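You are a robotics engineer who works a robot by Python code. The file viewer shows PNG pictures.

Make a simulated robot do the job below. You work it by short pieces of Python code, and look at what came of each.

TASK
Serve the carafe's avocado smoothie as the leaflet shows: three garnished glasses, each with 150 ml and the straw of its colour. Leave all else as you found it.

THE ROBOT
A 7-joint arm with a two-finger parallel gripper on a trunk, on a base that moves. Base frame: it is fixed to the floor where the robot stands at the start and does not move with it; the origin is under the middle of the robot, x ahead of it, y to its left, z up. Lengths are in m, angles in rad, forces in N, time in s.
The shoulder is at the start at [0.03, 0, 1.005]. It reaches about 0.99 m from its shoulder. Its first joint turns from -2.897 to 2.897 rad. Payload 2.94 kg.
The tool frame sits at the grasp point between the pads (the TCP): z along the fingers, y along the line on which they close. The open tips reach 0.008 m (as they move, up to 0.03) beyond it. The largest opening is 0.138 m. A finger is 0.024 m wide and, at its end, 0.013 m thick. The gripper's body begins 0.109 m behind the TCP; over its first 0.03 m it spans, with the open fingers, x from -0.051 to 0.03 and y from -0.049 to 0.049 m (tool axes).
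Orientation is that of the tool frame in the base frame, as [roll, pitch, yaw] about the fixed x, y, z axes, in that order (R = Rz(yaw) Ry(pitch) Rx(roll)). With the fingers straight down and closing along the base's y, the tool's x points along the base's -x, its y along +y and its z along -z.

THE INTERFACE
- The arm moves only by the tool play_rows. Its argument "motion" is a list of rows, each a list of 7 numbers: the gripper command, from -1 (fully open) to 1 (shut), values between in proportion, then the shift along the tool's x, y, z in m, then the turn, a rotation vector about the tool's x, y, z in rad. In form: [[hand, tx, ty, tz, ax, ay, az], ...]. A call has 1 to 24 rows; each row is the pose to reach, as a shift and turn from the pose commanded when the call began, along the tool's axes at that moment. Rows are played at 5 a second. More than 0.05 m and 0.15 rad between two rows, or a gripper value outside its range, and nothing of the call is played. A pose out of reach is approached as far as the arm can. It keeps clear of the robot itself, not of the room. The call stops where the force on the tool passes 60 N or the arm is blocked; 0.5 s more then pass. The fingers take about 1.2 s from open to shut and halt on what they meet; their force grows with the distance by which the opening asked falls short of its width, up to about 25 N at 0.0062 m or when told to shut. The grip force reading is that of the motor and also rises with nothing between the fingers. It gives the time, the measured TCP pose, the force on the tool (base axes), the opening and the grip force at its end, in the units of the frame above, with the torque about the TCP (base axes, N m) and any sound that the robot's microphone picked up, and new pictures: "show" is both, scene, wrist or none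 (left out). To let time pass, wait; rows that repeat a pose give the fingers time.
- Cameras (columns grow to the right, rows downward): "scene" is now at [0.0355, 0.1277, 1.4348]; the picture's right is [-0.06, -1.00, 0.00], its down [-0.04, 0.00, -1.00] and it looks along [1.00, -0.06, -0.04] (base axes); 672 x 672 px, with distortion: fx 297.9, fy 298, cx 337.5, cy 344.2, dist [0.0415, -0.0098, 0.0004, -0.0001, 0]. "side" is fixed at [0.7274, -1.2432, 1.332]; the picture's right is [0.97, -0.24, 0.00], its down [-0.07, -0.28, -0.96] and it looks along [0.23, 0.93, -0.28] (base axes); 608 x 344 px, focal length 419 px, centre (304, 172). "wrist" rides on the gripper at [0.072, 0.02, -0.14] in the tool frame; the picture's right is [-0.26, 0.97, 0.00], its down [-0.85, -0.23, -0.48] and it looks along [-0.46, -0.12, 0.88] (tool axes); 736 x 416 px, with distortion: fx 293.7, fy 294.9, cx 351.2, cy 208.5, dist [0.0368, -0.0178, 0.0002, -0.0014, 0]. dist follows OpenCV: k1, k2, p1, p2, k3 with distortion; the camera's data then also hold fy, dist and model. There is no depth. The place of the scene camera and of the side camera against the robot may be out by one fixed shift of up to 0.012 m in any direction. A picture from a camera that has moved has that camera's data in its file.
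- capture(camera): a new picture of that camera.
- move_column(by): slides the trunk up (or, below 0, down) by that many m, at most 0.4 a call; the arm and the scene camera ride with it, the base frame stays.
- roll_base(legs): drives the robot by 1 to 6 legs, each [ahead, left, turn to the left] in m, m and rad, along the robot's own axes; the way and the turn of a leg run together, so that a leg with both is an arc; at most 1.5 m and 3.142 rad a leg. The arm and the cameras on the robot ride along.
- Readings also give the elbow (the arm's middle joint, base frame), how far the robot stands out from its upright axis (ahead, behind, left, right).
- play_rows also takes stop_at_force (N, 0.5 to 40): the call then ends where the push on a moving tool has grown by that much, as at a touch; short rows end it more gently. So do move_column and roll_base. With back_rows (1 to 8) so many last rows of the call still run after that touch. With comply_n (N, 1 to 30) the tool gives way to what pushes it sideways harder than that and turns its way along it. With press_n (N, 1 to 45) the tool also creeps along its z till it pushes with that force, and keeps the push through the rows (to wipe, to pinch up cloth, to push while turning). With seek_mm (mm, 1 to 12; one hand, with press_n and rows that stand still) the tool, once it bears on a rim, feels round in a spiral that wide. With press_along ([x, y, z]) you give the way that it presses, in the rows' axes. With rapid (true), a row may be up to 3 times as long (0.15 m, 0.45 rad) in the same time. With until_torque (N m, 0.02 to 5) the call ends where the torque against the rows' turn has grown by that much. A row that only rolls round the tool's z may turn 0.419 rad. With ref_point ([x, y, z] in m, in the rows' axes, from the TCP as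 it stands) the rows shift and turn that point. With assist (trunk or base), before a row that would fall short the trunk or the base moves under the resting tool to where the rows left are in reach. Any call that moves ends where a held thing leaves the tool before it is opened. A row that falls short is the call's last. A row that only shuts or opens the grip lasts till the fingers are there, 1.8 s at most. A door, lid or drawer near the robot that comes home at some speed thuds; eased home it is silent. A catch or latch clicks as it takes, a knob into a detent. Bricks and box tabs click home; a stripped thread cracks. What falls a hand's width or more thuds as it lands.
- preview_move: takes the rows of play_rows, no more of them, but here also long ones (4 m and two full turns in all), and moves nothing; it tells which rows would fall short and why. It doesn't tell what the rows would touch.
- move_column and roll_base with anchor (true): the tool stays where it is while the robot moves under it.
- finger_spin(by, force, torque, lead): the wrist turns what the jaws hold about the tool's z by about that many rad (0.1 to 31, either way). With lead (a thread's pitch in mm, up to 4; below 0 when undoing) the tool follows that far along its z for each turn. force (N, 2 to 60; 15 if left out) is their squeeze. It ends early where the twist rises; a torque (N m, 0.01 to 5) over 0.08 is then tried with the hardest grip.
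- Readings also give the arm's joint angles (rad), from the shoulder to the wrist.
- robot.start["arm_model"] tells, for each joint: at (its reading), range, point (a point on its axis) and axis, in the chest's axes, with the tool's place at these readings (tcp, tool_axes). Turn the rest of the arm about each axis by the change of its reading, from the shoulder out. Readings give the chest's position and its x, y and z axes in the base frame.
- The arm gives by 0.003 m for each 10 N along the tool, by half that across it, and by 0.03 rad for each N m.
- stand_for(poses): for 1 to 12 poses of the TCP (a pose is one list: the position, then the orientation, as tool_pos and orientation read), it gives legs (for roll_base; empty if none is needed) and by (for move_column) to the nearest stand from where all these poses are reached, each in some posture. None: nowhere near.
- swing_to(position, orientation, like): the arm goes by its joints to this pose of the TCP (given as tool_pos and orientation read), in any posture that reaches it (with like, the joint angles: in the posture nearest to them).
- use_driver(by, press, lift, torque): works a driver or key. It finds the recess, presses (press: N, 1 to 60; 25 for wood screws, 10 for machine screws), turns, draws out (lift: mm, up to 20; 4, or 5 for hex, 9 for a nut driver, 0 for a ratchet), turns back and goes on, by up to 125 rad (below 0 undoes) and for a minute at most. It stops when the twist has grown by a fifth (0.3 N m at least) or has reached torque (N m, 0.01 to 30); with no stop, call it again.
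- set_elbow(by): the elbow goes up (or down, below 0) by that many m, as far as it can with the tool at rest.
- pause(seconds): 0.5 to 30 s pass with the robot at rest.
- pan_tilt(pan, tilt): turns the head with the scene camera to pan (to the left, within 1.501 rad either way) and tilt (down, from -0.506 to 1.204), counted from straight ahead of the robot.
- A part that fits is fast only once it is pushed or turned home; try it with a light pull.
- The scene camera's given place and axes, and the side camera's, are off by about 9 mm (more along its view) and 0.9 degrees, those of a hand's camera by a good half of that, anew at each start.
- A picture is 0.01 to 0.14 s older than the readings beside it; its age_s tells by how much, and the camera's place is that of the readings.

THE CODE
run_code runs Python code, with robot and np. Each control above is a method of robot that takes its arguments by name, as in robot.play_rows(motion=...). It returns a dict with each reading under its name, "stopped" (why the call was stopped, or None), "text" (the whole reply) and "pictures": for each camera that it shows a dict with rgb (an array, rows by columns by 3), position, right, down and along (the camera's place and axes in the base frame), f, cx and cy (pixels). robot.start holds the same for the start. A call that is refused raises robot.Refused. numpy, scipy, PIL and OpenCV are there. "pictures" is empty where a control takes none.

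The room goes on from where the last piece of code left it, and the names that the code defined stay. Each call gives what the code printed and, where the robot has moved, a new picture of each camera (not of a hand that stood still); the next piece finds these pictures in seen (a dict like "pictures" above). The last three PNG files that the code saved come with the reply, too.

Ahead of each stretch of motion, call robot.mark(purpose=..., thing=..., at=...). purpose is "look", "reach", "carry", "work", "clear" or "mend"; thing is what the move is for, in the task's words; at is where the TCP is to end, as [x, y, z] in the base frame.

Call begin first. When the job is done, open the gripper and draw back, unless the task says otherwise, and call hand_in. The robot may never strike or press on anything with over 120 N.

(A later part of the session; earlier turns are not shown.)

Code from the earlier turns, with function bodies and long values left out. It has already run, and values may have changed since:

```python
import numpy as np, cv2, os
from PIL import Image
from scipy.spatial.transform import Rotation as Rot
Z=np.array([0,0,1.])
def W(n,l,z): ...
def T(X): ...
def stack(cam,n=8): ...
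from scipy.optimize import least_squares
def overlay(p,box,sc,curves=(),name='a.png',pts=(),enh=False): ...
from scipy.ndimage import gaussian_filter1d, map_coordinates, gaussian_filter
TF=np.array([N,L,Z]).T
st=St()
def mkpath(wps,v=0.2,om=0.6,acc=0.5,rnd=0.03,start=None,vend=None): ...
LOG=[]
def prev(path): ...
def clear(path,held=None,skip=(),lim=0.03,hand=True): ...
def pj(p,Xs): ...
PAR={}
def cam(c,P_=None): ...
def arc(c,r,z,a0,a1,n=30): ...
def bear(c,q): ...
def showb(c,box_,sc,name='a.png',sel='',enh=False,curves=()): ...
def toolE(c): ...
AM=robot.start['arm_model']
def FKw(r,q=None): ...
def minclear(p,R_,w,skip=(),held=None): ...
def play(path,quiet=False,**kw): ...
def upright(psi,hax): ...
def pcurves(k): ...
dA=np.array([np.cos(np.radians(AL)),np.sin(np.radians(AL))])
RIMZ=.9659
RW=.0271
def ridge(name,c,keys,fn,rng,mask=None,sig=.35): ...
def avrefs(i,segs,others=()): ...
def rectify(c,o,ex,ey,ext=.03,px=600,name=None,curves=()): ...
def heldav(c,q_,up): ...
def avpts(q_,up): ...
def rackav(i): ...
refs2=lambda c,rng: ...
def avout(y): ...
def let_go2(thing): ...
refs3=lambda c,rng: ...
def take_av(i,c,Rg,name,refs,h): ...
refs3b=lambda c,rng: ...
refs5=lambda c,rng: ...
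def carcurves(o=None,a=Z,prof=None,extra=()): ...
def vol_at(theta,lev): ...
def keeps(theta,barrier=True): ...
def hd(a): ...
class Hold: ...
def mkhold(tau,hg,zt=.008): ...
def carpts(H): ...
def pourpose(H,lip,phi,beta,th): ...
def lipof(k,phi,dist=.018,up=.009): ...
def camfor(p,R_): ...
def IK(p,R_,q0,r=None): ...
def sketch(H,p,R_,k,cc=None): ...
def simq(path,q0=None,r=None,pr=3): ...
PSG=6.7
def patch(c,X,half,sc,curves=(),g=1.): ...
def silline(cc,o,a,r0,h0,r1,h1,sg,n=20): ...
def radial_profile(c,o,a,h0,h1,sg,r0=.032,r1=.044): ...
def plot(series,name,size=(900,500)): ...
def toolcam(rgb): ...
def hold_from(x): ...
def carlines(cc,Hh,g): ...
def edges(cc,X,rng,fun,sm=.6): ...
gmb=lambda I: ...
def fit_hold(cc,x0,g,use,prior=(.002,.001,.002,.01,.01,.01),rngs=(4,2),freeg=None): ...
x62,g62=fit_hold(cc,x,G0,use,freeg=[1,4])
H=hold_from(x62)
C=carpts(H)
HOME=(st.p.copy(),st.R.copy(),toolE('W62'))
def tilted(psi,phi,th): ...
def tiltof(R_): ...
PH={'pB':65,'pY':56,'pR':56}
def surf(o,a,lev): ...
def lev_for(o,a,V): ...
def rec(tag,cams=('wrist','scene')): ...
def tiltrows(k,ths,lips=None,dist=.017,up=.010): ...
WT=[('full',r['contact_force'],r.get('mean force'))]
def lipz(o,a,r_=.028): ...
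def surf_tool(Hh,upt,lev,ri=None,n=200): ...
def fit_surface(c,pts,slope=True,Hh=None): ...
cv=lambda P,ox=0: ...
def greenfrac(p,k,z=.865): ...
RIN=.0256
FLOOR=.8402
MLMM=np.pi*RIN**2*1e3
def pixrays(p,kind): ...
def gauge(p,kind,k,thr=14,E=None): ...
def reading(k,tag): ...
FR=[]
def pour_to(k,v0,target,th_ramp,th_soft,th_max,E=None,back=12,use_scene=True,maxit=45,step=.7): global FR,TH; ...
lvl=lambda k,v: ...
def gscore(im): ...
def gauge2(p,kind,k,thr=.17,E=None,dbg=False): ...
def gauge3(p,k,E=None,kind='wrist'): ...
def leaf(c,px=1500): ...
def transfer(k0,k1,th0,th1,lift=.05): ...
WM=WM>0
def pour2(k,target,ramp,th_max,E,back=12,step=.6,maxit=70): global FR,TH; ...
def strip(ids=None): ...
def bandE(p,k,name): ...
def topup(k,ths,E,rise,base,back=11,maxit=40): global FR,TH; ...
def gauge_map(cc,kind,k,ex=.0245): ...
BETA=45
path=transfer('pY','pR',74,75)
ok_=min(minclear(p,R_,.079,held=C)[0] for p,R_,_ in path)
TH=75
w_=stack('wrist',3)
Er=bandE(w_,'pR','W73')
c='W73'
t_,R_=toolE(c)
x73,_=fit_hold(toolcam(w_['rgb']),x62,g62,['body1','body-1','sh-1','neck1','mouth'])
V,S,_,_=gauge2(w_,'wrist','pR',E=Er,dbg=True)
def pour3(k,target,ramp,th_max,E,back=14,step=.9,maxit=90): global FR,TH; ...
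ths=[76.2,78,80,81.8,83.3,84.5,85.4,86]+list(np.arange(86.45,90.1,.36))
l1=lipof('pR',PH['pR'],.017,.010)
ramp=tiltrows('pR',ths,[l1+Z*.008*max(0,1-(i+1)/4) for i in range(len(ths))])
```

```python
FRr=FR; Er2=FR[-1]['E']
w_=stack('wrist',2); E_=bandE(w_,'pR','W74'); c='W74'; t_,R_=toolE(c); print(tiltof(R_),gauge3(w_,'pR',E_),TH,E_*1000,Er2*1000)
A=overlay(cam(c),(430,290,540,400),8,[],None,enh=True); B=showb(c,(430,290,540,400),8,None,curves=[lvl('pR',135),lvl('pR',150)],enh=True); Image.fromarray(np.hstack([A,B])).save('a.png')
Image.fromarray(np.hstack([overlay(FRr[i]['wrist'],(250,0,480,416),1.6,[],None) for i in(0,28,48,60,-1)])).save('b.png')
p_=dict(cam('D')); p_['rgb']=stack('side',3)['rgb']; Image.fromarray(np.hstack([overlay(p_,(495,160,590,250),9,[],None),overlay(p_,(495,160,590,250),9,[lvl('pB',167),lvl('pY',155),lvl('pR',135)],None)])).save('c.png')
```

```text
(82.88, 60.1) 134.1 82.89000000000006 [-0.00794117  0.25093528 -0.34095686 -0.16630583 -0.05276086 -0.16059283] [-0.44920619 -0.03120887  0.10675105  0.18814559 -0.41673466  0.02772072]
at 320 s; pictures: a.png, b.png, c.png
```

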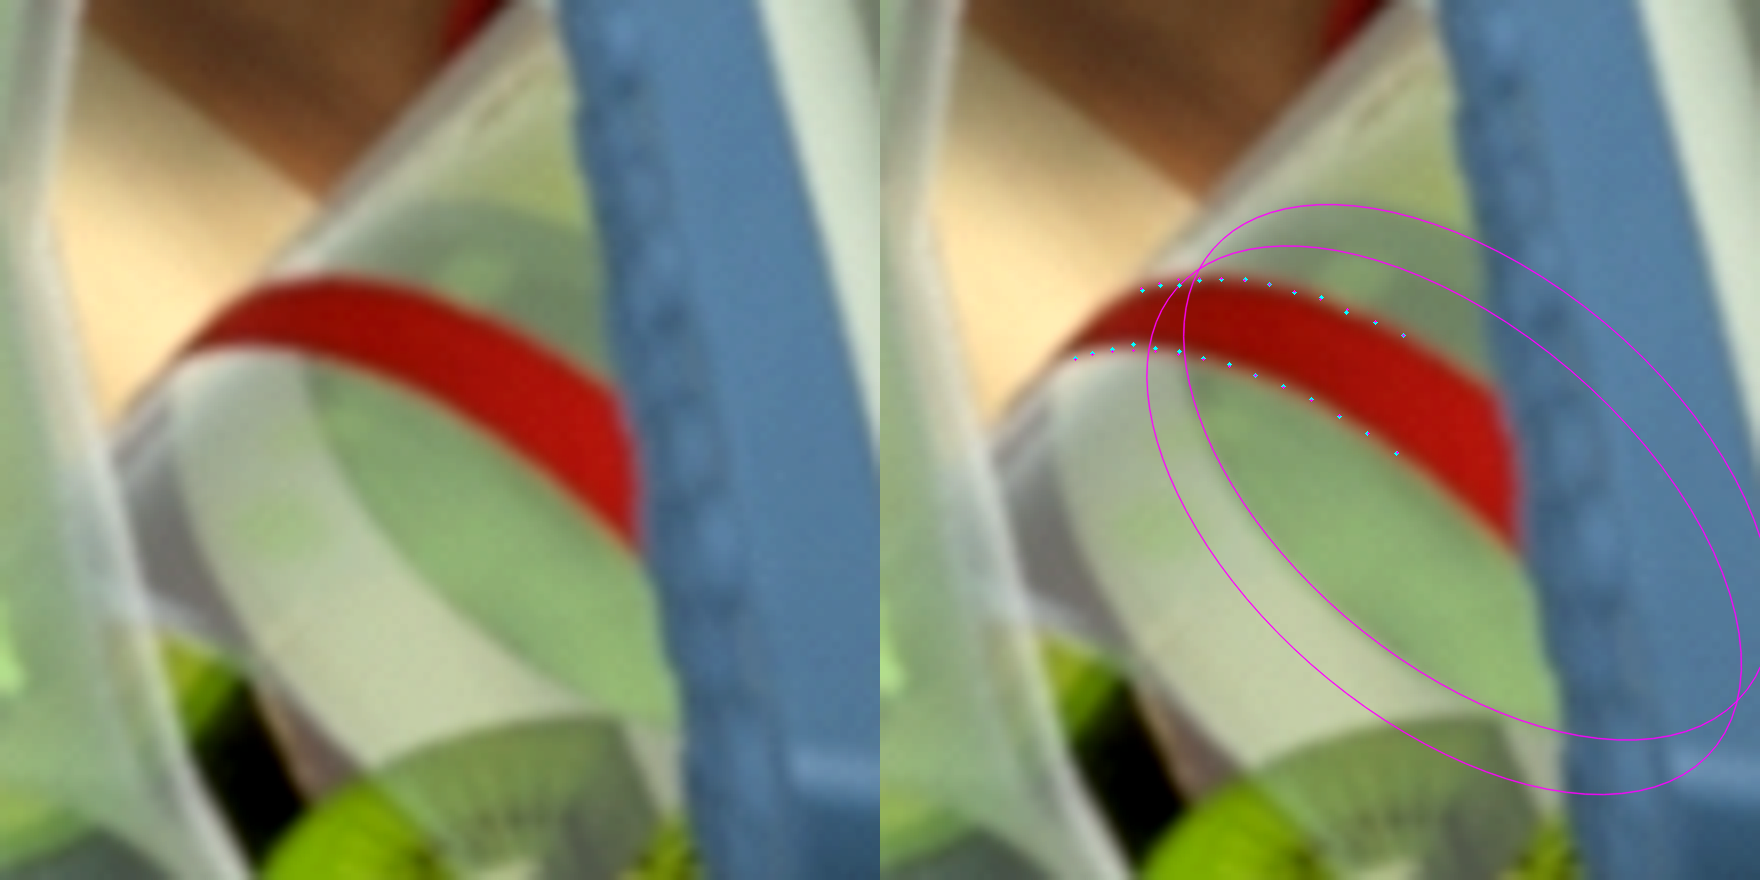

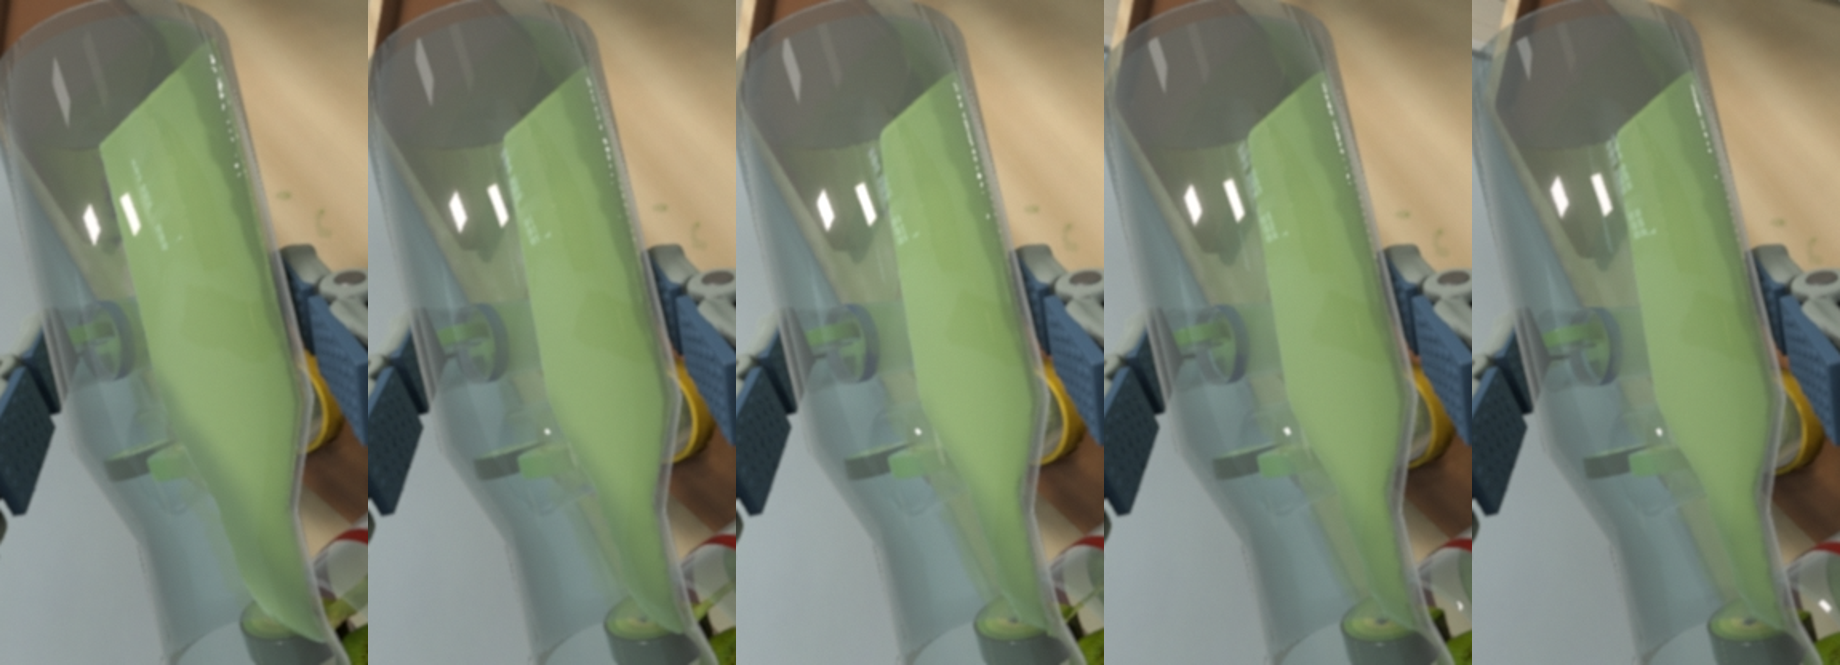

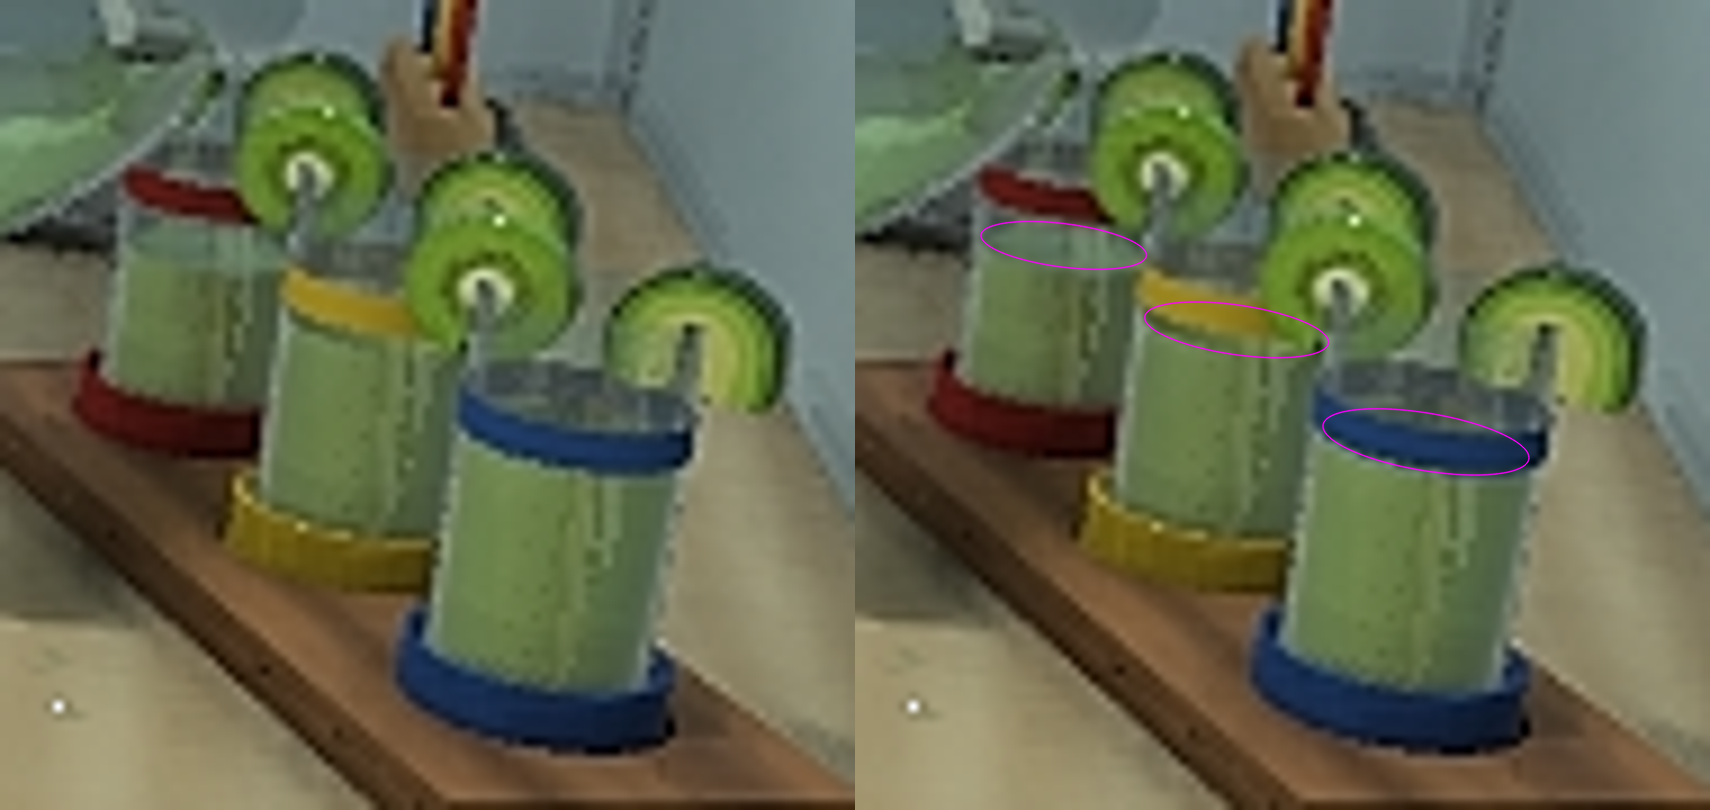

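```python
def topup2(k,ths,E,target,back=16,maxit=45):
    global TH,FR
    FR=[]; r=play(tiltrows(k,ths),quiet=True); TH=ths[-1]; vs=[]; why='maxit'; n=0
    for it in range(maxit):
        d=rec(k,('wrist',)); v=gauge3(d['wrist'],k,E); d['v']=v; vs.append(v); n+=1; print('%.1f'%v,end=' ')
        if v>=target: why='target'; break
        if v<110 and (len(vs)>1 and vs[-2]<110): why='lost'; break
        if n>=5 and v<vs[-5]+1.6:
            if v>target-3.5 or TH>ths[-1]+2: why='stalled'; break
            r=play(tiltrows(k,[TH+.8]),quiet=True); TH+=.8; n=0; print('[%.1f t%.1f]'%(TH,r['clock']),end=' ')
    r=play(tiltrows(k,[TH-back*.35,TH-back*.75,TH-back])); TH-=back; print(why)
topup2('pR',[84.3,86.5,88.8,90.8,92.5,93.9,94.9,95.6,96],Er2,155); strip()
```

```text
148.9 150.4 149.1 151.6 152.4 152.0 153.8 0.0 [96.8 t323.9] 159.3 t 325.1 | tcp [1.38   0.71   0.9934] | F [-0.2, 1.1, -2.1] | M [0.0, -0.04, -0.01] | w 0.0792 24.2 | q [-0.557, 0.904, -0.833, 1.813, -0.426, 0.253, -0.291] | elbow [1.0547 1.044  1.3972] []
target
at 325 s; pictures: scene, wrist, side, a.png
```

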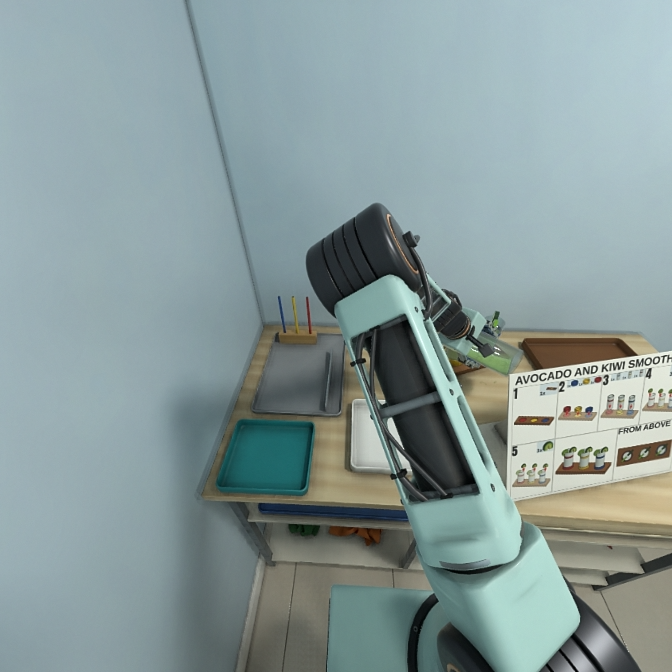

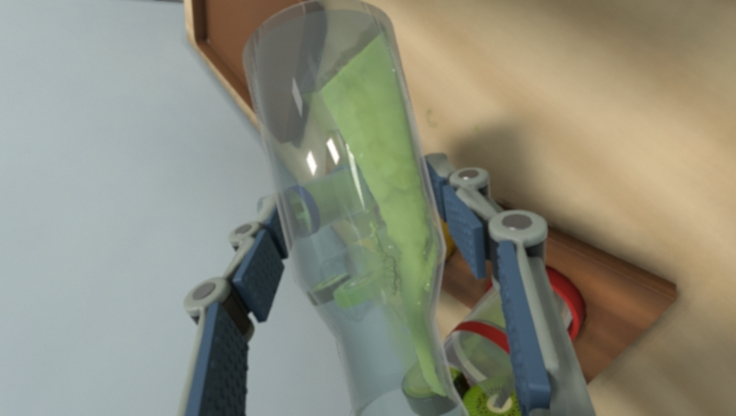

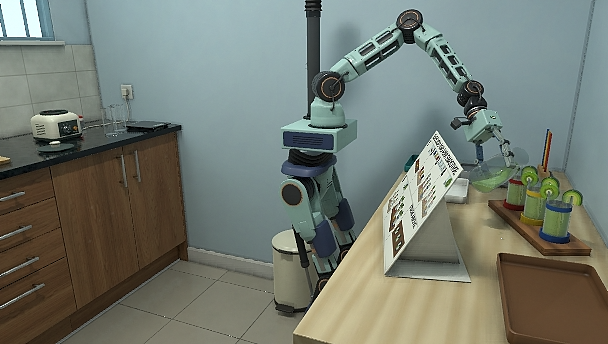

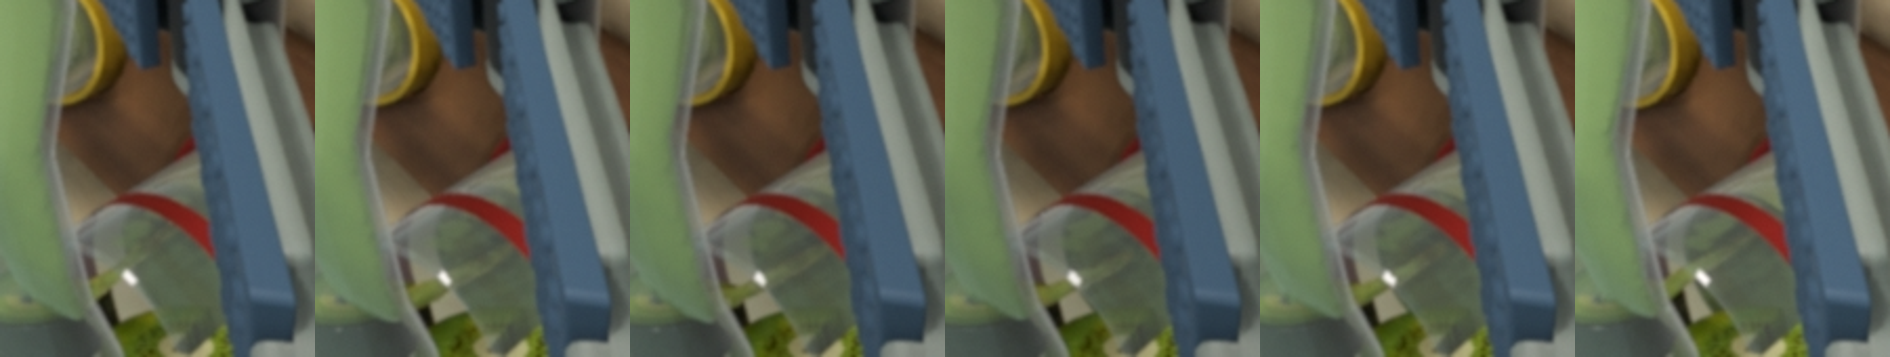

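```python
r=robot.pause(seconds=3); WT.append(('r',r['contact_force'],r.get('mean force'))); print([w[2] for w in WT])
w_=stack('wrist',2); E_=bandE(w_,'pR','W75'); c='W75'; t_,R_=toolE(c); print(tiltof(R_),gauge3(w_,'pR',E_),TH,E_*1000)
A=overlay(cam(c),(430,290,540,400),8,[],None,enh=True); B=showb(c,(430,290,540,400),8,None,curves=[lvl('pR',150),lvl('pR',160)],enh=True); Image.fromarray(np.hstack([A,B])).save('a.png')
p_=dict(cam('D')); p_['rgb']=stack('side',3)['rgb']; Image.fromarray(np.hstack([overlay(p_,(495,160,590,250),9,[],None),overlay(p_,(495,160,590,250),9,[lvl('pB',167),lvl('pY',155),lvl('pR',155)],None)])).save('c.png')
```

```text
[[-0.08, 0.03, -6.79], [0.06, -0.15, -6.8], [-0.26, 0.1, -6.03], [-0.03, -0.05, -5.14], [0.01, 0.06, -3.76], [0.14, 0.2, -3.53], [0.12, -0.05, -3.62], [0.09, 0.08, -2.15]]
(80.75, 60.2) 156.4 80.8 [ 0.300424   -0.53437032 -0.11912885  0.4241074   0.09988851 -0.46896549]
at 330 s; pictures: scene, wrist, side, a.png, c.png
```

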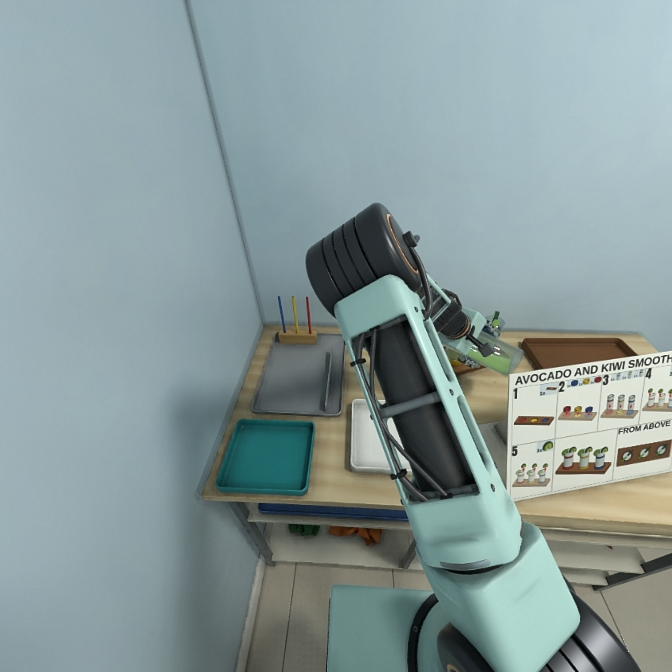

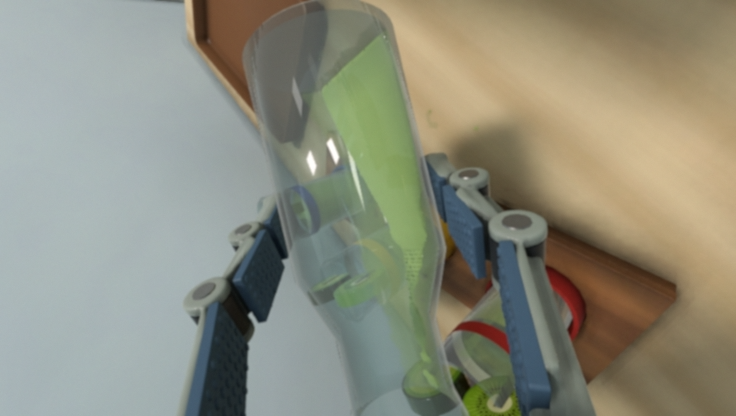

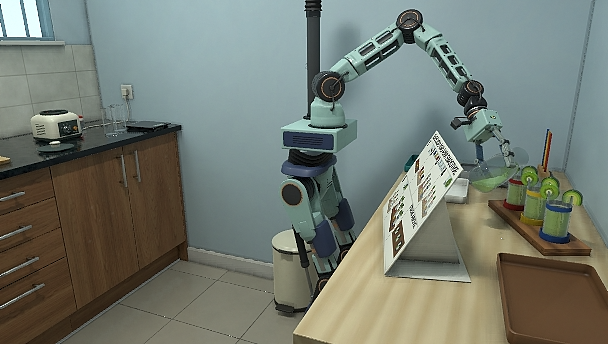

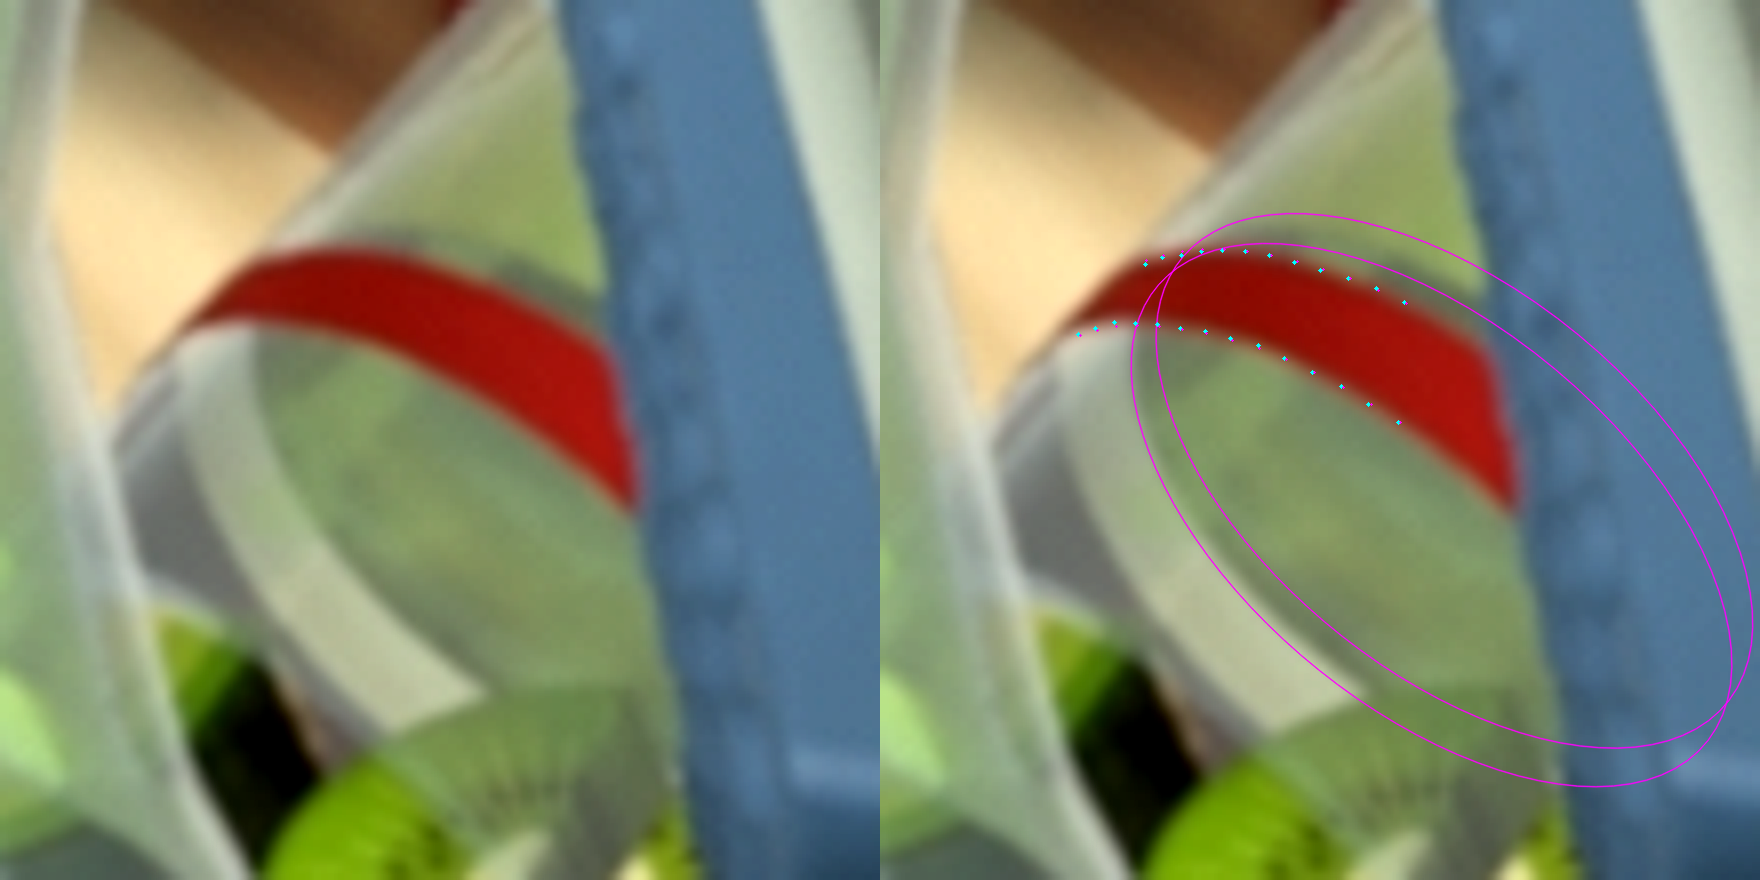

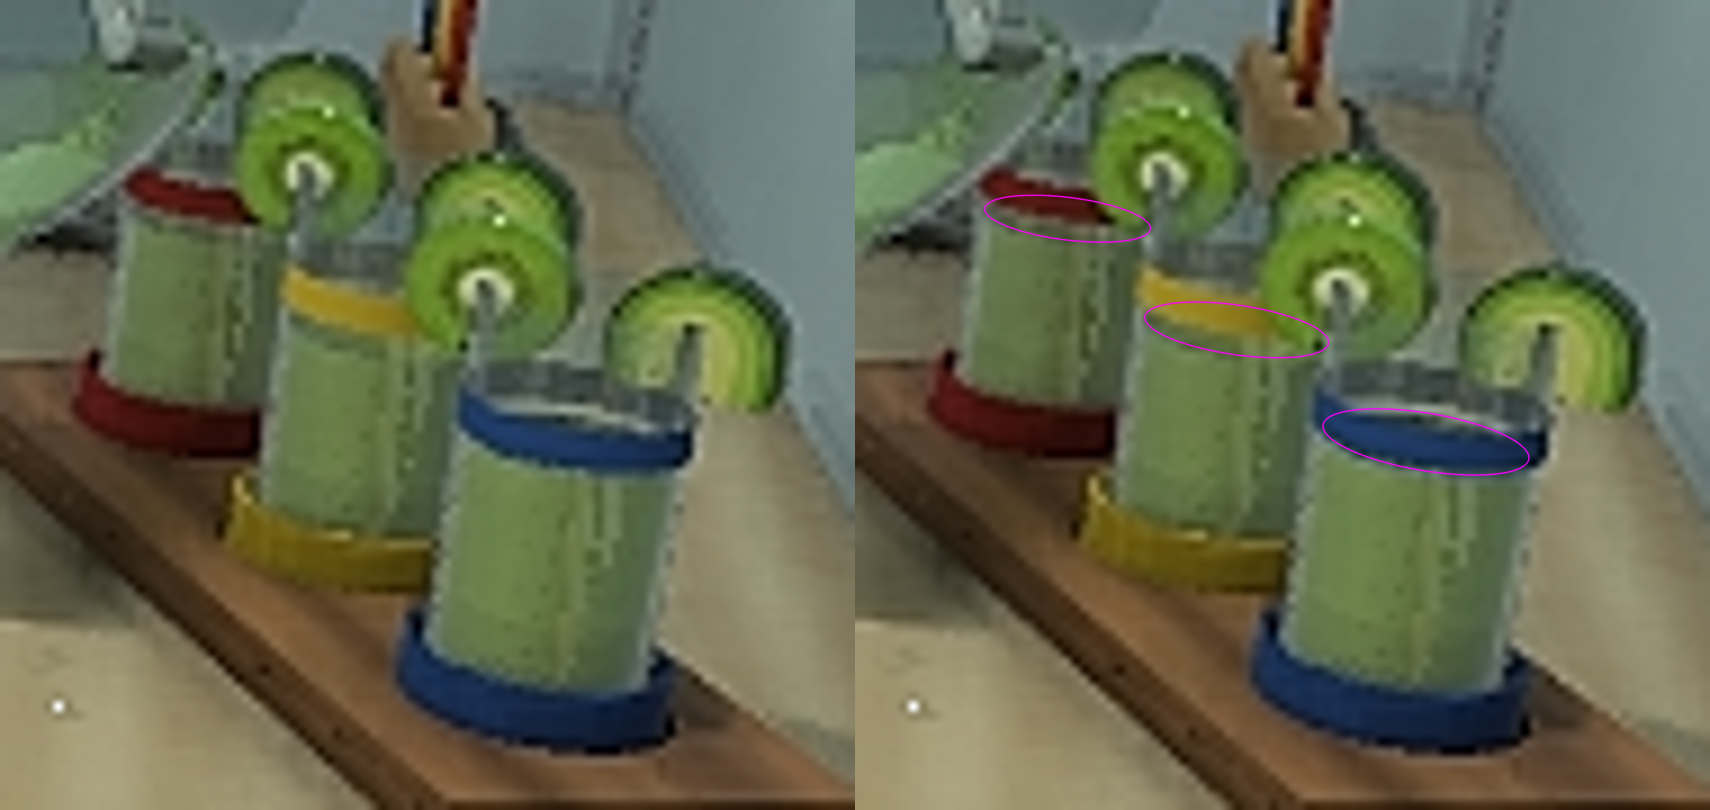

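```python
zs=np.arange(-.008,.022,.00025); ims=[]
sets=[[('W4','gR'),('W9','gR'),('W9','gY'),('W10','gY')],[('W14','gY'),('W14','gB'),('W16','gY'),('W16','gB')],[('W23','gR'),('W23','gY'),('W28','gY'),('W28','gB'),('W33','gB')]]
cols=[(0,0,0),(255,0,0),(0,160,0),(0,0,255),(200,120,0)]
for side_ in(180,0):
    row=[]
    for S_ in sets:
        ser=[]
        for (c_,g),col in zip(S_,cols):
            cc=cam(c_); b=bear(c_,PAR[g]); img=cc['rgb'].astype(float).mean(-1); P=[]
            for z in zs:
                uv=pj(cc,arc(PAR[g],RIN,.8247+z,b+side_-35,b+side_+35,40)); P.append(map_coordinates(img,[uv[:,1],uv[:,0]],order=1))
            G=np.median(np.gradient(gaussian_filter1d(np.array(P),1.5,axis=0),axis=0)*4,axis=1); ser.append((zs*1000,np.clip(G,-6,6),col))
        row.append(plot(ser,None,(620,400)))
    ims.append(np.hstack(row))
Image.fromarray(np.vstack(ims)).save('a.png')
Image.fromarray(np.vstack([np.hstack([patch(c_,W(*PAR[g],.832),48,4.5,g=1.6) for c_,g in S_]) for S_ in([('W9','gR'),('W9','gY'),('W14','gY'),('W14','gB')],[('W16','gB'),('W23','gY'),('W28','gB'),('W23','gR')])])).save('b.png')
```

```text
at 330 s; pictures: a.png, b.png
```

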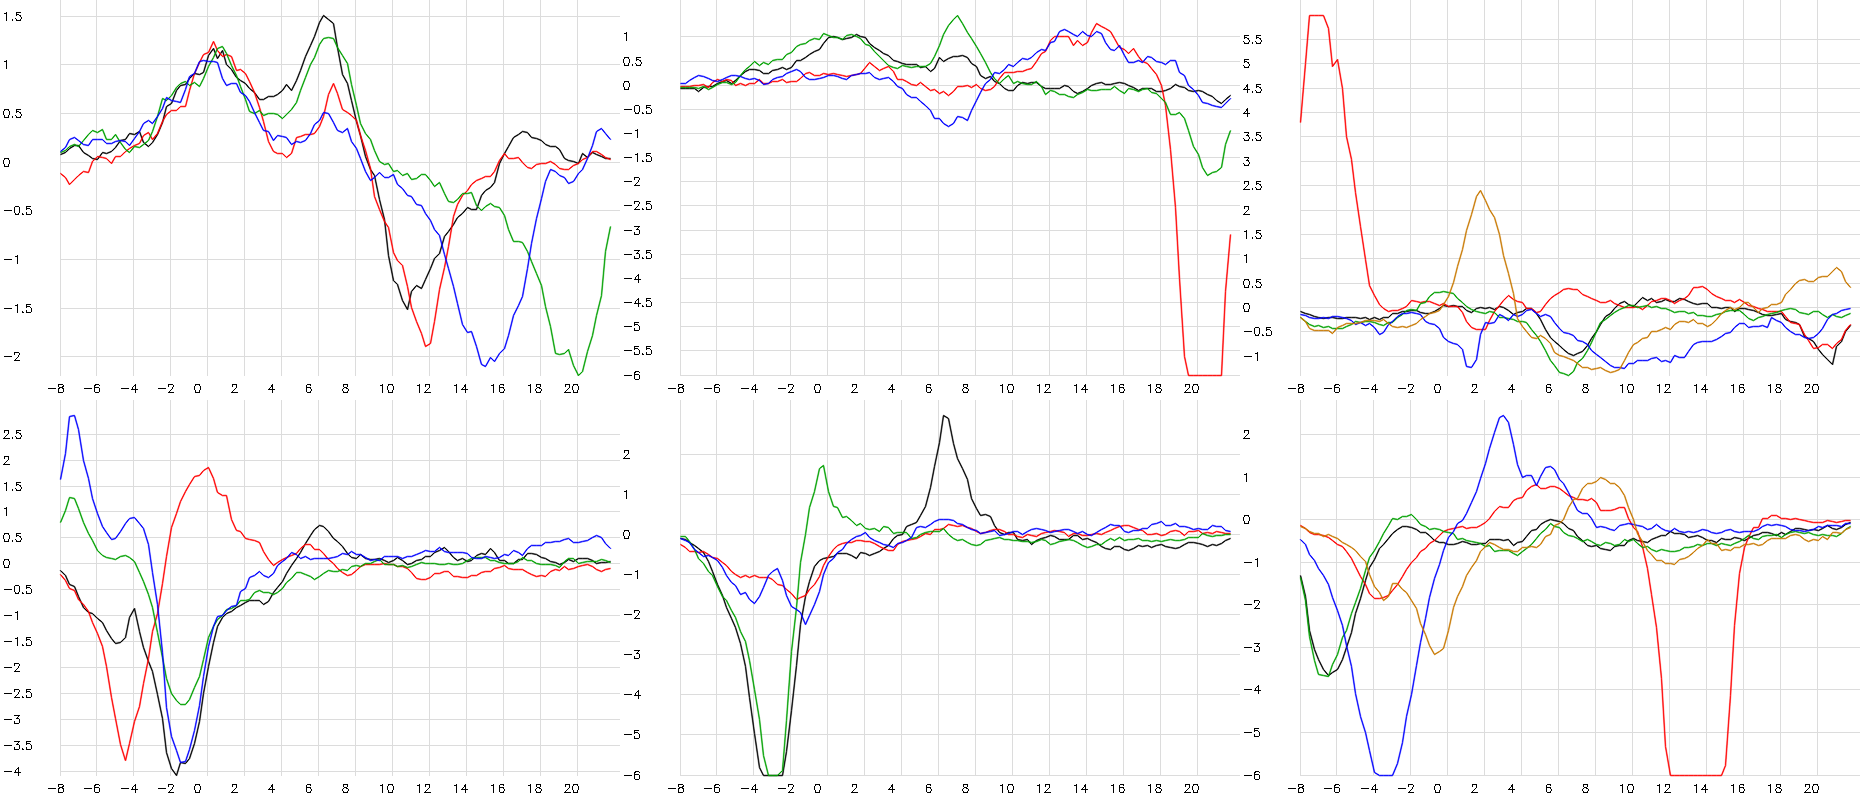

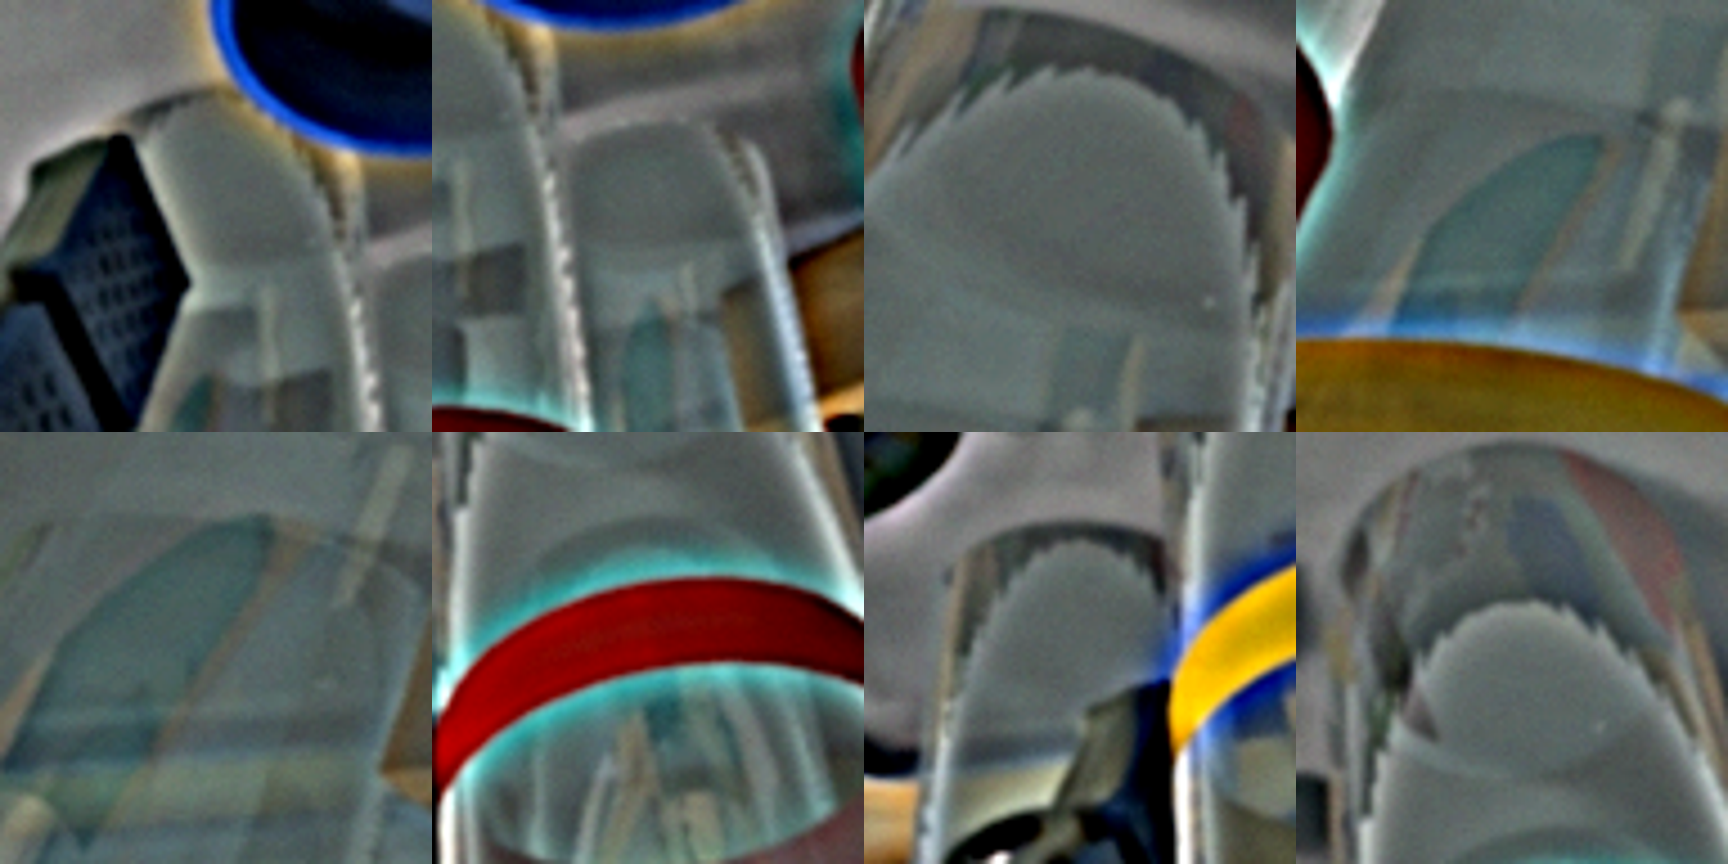

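```python
FLOOR=.8440
l0=lipof('pR',PH['pR'],.017,.010); Rh=upright(PSG,H.ax); ph=W(1.4995,.9895,.821)-Rh@H.o; print(T(ph),T(HOME[0]))
path=mkpath([(*pourpose(H,l0+Z*.045-hd(60)*.008,60,BETA,70),0),(W(1.41,.77,1.09),tilted(11,50,42),0),(W(1.465,.93,1.085),tilted(7,20,10),0),(ph+Z*.07,Rh,0),(ph+Z*.012,Rh,0)],v=.19,om=.55,acc=.3,rnd=.04)
clear([(p,R_,.079) for p,R_,_ in path],C,lim=.05); prev(path); qs=simq(path,pr=2)
```

```text
[1.4925 0.989  0.9085] [1.4923 0.9888 0.9078]
clear: {'kR': (np.float64(4.6), 8.7, [0.058, 0.024, 0.072]), 'aR': (np.float64(11.6), 9.0, [0.054, -0.0, 0.08]), 'table': (np.float64(12.0), 18.0, [0.072, -0.038, 0.047]), 'kY': (np.float64(13.2), 0.0, [-0.057, -0.01, 0.008]), 'gRp': (np.float64(17.4), 0.0, [-0.109, 0.018, -0.027]), 'leaflet': (np.float64(35.5), 1.7, [0.075, 0.02, -0.152]), 'gYp': (np.float64(37.8), 0.0, [-0.045, -0.013, 0.022])} rows 19
preview: every row is in reach
0 [-0.54  0.88 -0.82  1.82 -0.41  0.24 -0.32] 0.493
2 [-0.43  0.73 -0.74  1.87 -0.3   0.18 -0.46] 0.48
4 [-0.32  0.59 -0.61  1.85 -0.04  0.23 -0.65] 0.486
6 [-0.24  0.5  -0.52  1.82  0.25  0.28 -0.83] 0.493
8 [-0.2   0.47 -0.42  1.84  0.61  0.23 -1.02] 0.487
10 [-0.13  0.47 -0.25  1.88  1.4   0.13 -1.64] 0.476
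12 [-0.29  0.54 -0.36  1.91  2.37  0.28 -2.38] 0.468
14 [-0.39  0.73 -0.41  1.92  2.81  0.51 -2.65] 0.467
16 [-0.76  1.14 -0.84  1.86  2.86  0.77 -2.19] 0.482
18 [-0.99  1.61 -1.24  1.82  2.86  0.91 -1.58] 0.491
at 330 s; pictures: scene, wrist, side
```

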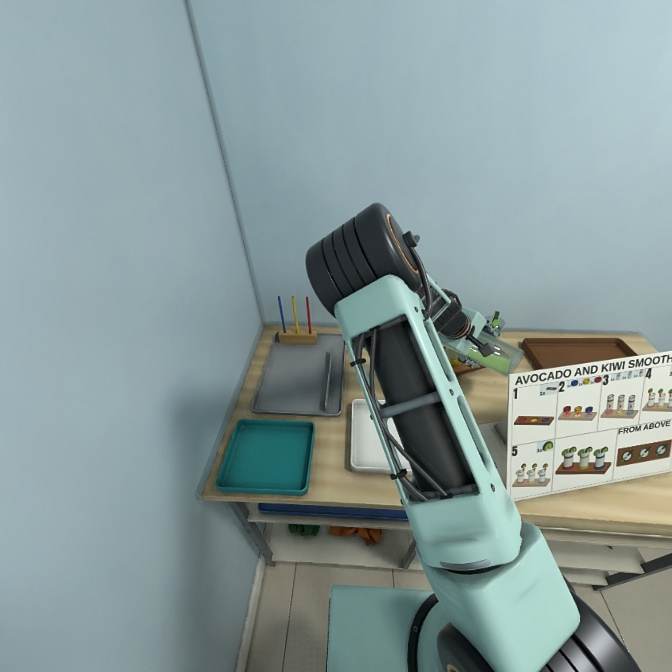

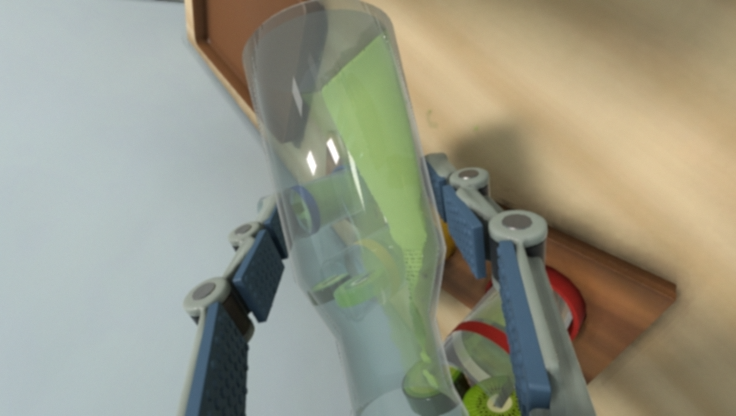

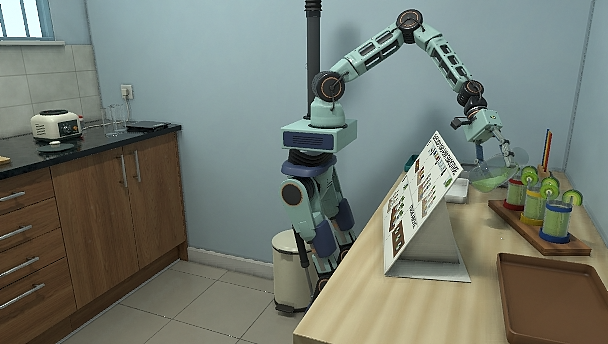

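```python
def IKw(p,R_,q0,wt,r=None):
    r=r or st.r; q0=np.array(q0)
    def f(q):
        t,Rm,_=FKw(r,q); return np.r_[(t-p)*10,Rot.from_matrix(Rm@R_.T).as_rotvec()*3,(q-q0)*.01*wt]
    rg=np.array(AM['range']); return least_squares(f,np.clip(q0,rg[:,0]+1e-3,rg[:,1]-1e-3),bounds=(rg[:,0],rg[:,1])).x
def follow(q,poses,wt):
    q=np.array(q); out=[]
    for p,R_ in poses: q=IKw(p,R_,q,wt); out.append(q)
    return np.array(out)
def interp(a,b,n): return [(a[0]*(1-t)+b[0]*t,a[1]@Rot.from_rotvec(t*Rot.from_matrix(a[1].T@b[1]).as_rotvec()).as_matrix()) for t in np.linspace(0,1,n+1)[1:]]
i0=[i for i,(p,R_,r_) in enumerate(LOG) if abs(r_['clock']-210.1)<.2][0]
seg=[(i0,i0+1)]+[(i-1,i) for i,(p,R_,r_) in enumerate(LOG) if abs(r_['clock']-256.5)<.1 or abs(r_['clock']-299.8)<.1 or 303.8<r_['clock']<304.1]
for wt in(np.ones(7),np.array([1,1,.5,1,1,1,1]),np.array([1,1,1,1,2,2,2]),np.array([2,2,2,2,1,1,1])):
    print(wt)
    for a_,b_ in seg:
        q=follow(LOG[a_][2]['joint angles'],interp(LOG[a_][:2],LOG[b_][:2],8),wt)[-1]; print('  ',q.round(2),np.round(LOG[b_][2]['joint angles'],2))
```

```text
[1. 1. 1. 1. 1. 1. 1.]
   [ 0.51  1.04  0.01  1.09 -0.3   0.44 -1.1 ] [ 0.51  1.04  0.01  1.09 -0.3   0.45 -1.09]
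   [ 0.08  0.83 -0.36  1.54 -0.32  0.32 -0.66] [ 0.08  0.82 -0.34  1.55 -0.35  0.32 -0.63]
   [-0.49  0.85 -0.77  1.84 -0.44  0.19 -0.28] [-0.48  0.84 -0.77  1.85 -0.44  0.18 -0.28]
   [-0.61  0.96 -0.86  1.74 -0.49  0.41 -0.28] [-0.63  0.96 -0.88  1.75 -0.45  0.4  -0.31]
[1.  1.  0.5 1.  1.  1.  1. ]
   [ 0.49  1.04 -0.04  1.09 -0.21  0.44 -1.16] [ 0.51  1.04  0.01  1.09 -0.3   0.45 -1.09]
   [ 0.05  0.84 -0.4   1.54 -0.24  0.31 -0.72] [ 0.08  0.82 -0.34  1.55 -0.35  0.32 -0.63]
   [-0.5   0.85 -0.79  1.84 -0.38  0.18 -0.33] [-0.48  0.84 -0.77  1.85 -0.44  0.18 -0.28]
   [-0.62  0.96 -0.87  1.74 -0.48  0.41 -0.29] [-0.63  0.96 -0.88  1.75 -0.45  0.4  -0.31]
[1 1 1 1 2 2 2]
   [ 0.47  1.04 -0.07  1.09 -0.17  0.43 -1.18] [ 0.51  1.04  0.01  1.09 -0.3   0.45 -1.09]
   [ 0.03  0.85 -0.43  1.54 -0.17  0.31 -0.77] [ 0.08  0.82 -0.34  1.55 -0.35  0.32 -0.63]
   [-0.5   0.86 -0.8   1.84 -0.33  0.18 -0.38] [-0.48  0.84 -0.77  1.85 -0.44  0.18 -0.28]
   [-0.62  0.97 -0.88  1.74 -0.46  0.4  -0.31] [-0.63  0.96 -0.88  1.75 -0.45  0.4  -0.31]
[2 2 2 2 1 1 1]
   [ 0.59  1.05  0.17  1.09 -0.55  0.47 -0.96] [ 0.51  1.04  0.01  1.09 -0.3   0.45 -1.09]
   [ 0.21  0.81 -0.17  1.54 -0.67  0.37 -0.4 ] [ 0.08  0.82 -0.34  1.55 -0.35  0.32 -0.63]
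   [-0.4   0.79 -0.65  1.84 -0.81  0.24  0.04] [-0.48  0.84 -0.77  1.85 -0.44  0.18 -0.28]
   [-0.59  0.93 -0.82  1.74 -0.59  0.43 -0.21] [-0.63  0.96 -0.88  1.75 -0.45  0.4  -0.31]
at 330 s; pictures: none, as the robot has not moved
```

```python
ONE=np.ones(7)
def FKJ(q,r):
    A=np.array(r['chest axes']).T; Rm=np.eye(3); t=np.zeros(3); ax=[]; pts=[]
    for i in range(7):
        a=Rm@np.array(AM['axis'][i]); a/=np.linalg.norm(a); o=Rm@np.array(AM['point'][i])+t; ax.append(a); pts.append(o)
        Q=cv2.Rodrigues(a*(q[i]-AM['at'][i]))[0]; Rm=Q@Rm; t=Q@(t-o)+o
    p=Rm@np.array(AM['tcp'])+t; ax=np.array(ax); J=np.r_[A@np.cross(ax,p-np.array(pts)).T,A@ax.T]
    return np.array(r['chest position'])+A@p,A@Rm@np.array(AM['tool_axes']).T,J
def track(path,q0=None,start=None):
    q=np.array(st.r['joint angles'] if q0 is None else q0,float); pv=start or(st.p,st.R); out=[]
    for p,R_,_ in path:
        for pp,RR in interp(pv,(p,R_),2):
            for it in range(3):
                t,Rm,J=FKJ(q,st.r); e=np.r_[pp-t,cv2.Rodrigues(RR@Rm.T)[0].ravel()]; q=q+J.T@np.linalg.solve(J@J.T+1e-4*np.eye(6),e)
        pv=(p,R_); out.append(q)
    return np.array(out)
def homepath(v):
    return mkpath([(*pourpose(H,l0+Z*.05-hd(60)*.008,60,BETA,70),0),(W(1.42,.76,1.115),tilted(v[0],v[1],v[2]),0),(W(1.47,.935,1.115),tilted(v[3],v[4],v[5]),0),(ph+Z*.08,Rh,0),(ph+Z*.012,Rh,0)],v=.19,om=.55,acc=.3,rnd=.04)
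res=[]
for v in[(11,50,42,7,20,10),(0,35,42,0,5,15),(-10,15,40,-5,0,15),(15,50,45,15,30,15),(25,55,45,20,40,12),(30,60,40,25,50,8),(20,60,35,15,50,5),(10,50,30,10,40,5),(25,60,45,25,60,20)]:
    pth=homepath(v); qs=track(pth); print(v,len(pth),'max|q5| %.2f'%abs(qs[:,4]).max(),'end',qs[-1].round(2),'max step %.2f'%abs(np.diff(qs,axis=0)).max())
```

```text
(11, 50, 42, 7, 20, 10) 20 max|q5| 0.42 end [ 0.17  1.01  0.35  1.83  0.09 -0.74 -0.36] max step 0.15
(0, 35, 42, 0, 5, 15) 20 max|q5| 0.42 end [-0.02  0.97  0.11  1.83  0.03 -0.73 -0.12] max step 0.19
(-10, 15, 40, -5, 0, 15) 22 max|q5| 0.42 end [-0.15  0.97 -0.05  1.83 -0.01 -0.73  0.05] max step 0.20
(15, 50, 45, 15, 30, 15) 19 max|q5| 0.42 end [ 0.34  1.08  0.56  1.83  0.14 -0.76 -0.61] max step 0.21
(25, 55, 45, 20, 40, 12) 20 max|q5| 0.47 end [ 0.49  1.19  0.77  1.83  0.19 -0.79 -0.87] max step 0.21
(30, 60, 40, 25, 50, 8) 20 max|q5| 0.50 end [ 0.59  1.29  0.91  1.83  0.22 -0.82 -1.06] max step 0.22
(20, 60, 35, 15, 50, 5) 20 max|q5| 0.42 end [ 0.42  1.13  0.67  1.83  0.17 -0.77 -0.74] max step 0.21
(10, 50, 30, 10, 40, 5) 21 max|q5| 0.42 end [ 0.27  1.05  0.48  1.83  0.12 -0.75 -0.51] max step 0.16
(25, 60, 45, 25, 60, 20) 20 max|q5| 0.42 end [ 0.41  1.12  0.65  1.83  0.17 -0.77 -0.72] max step 0.20
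at 330 s; pictures: none, as the robot has not moved
```

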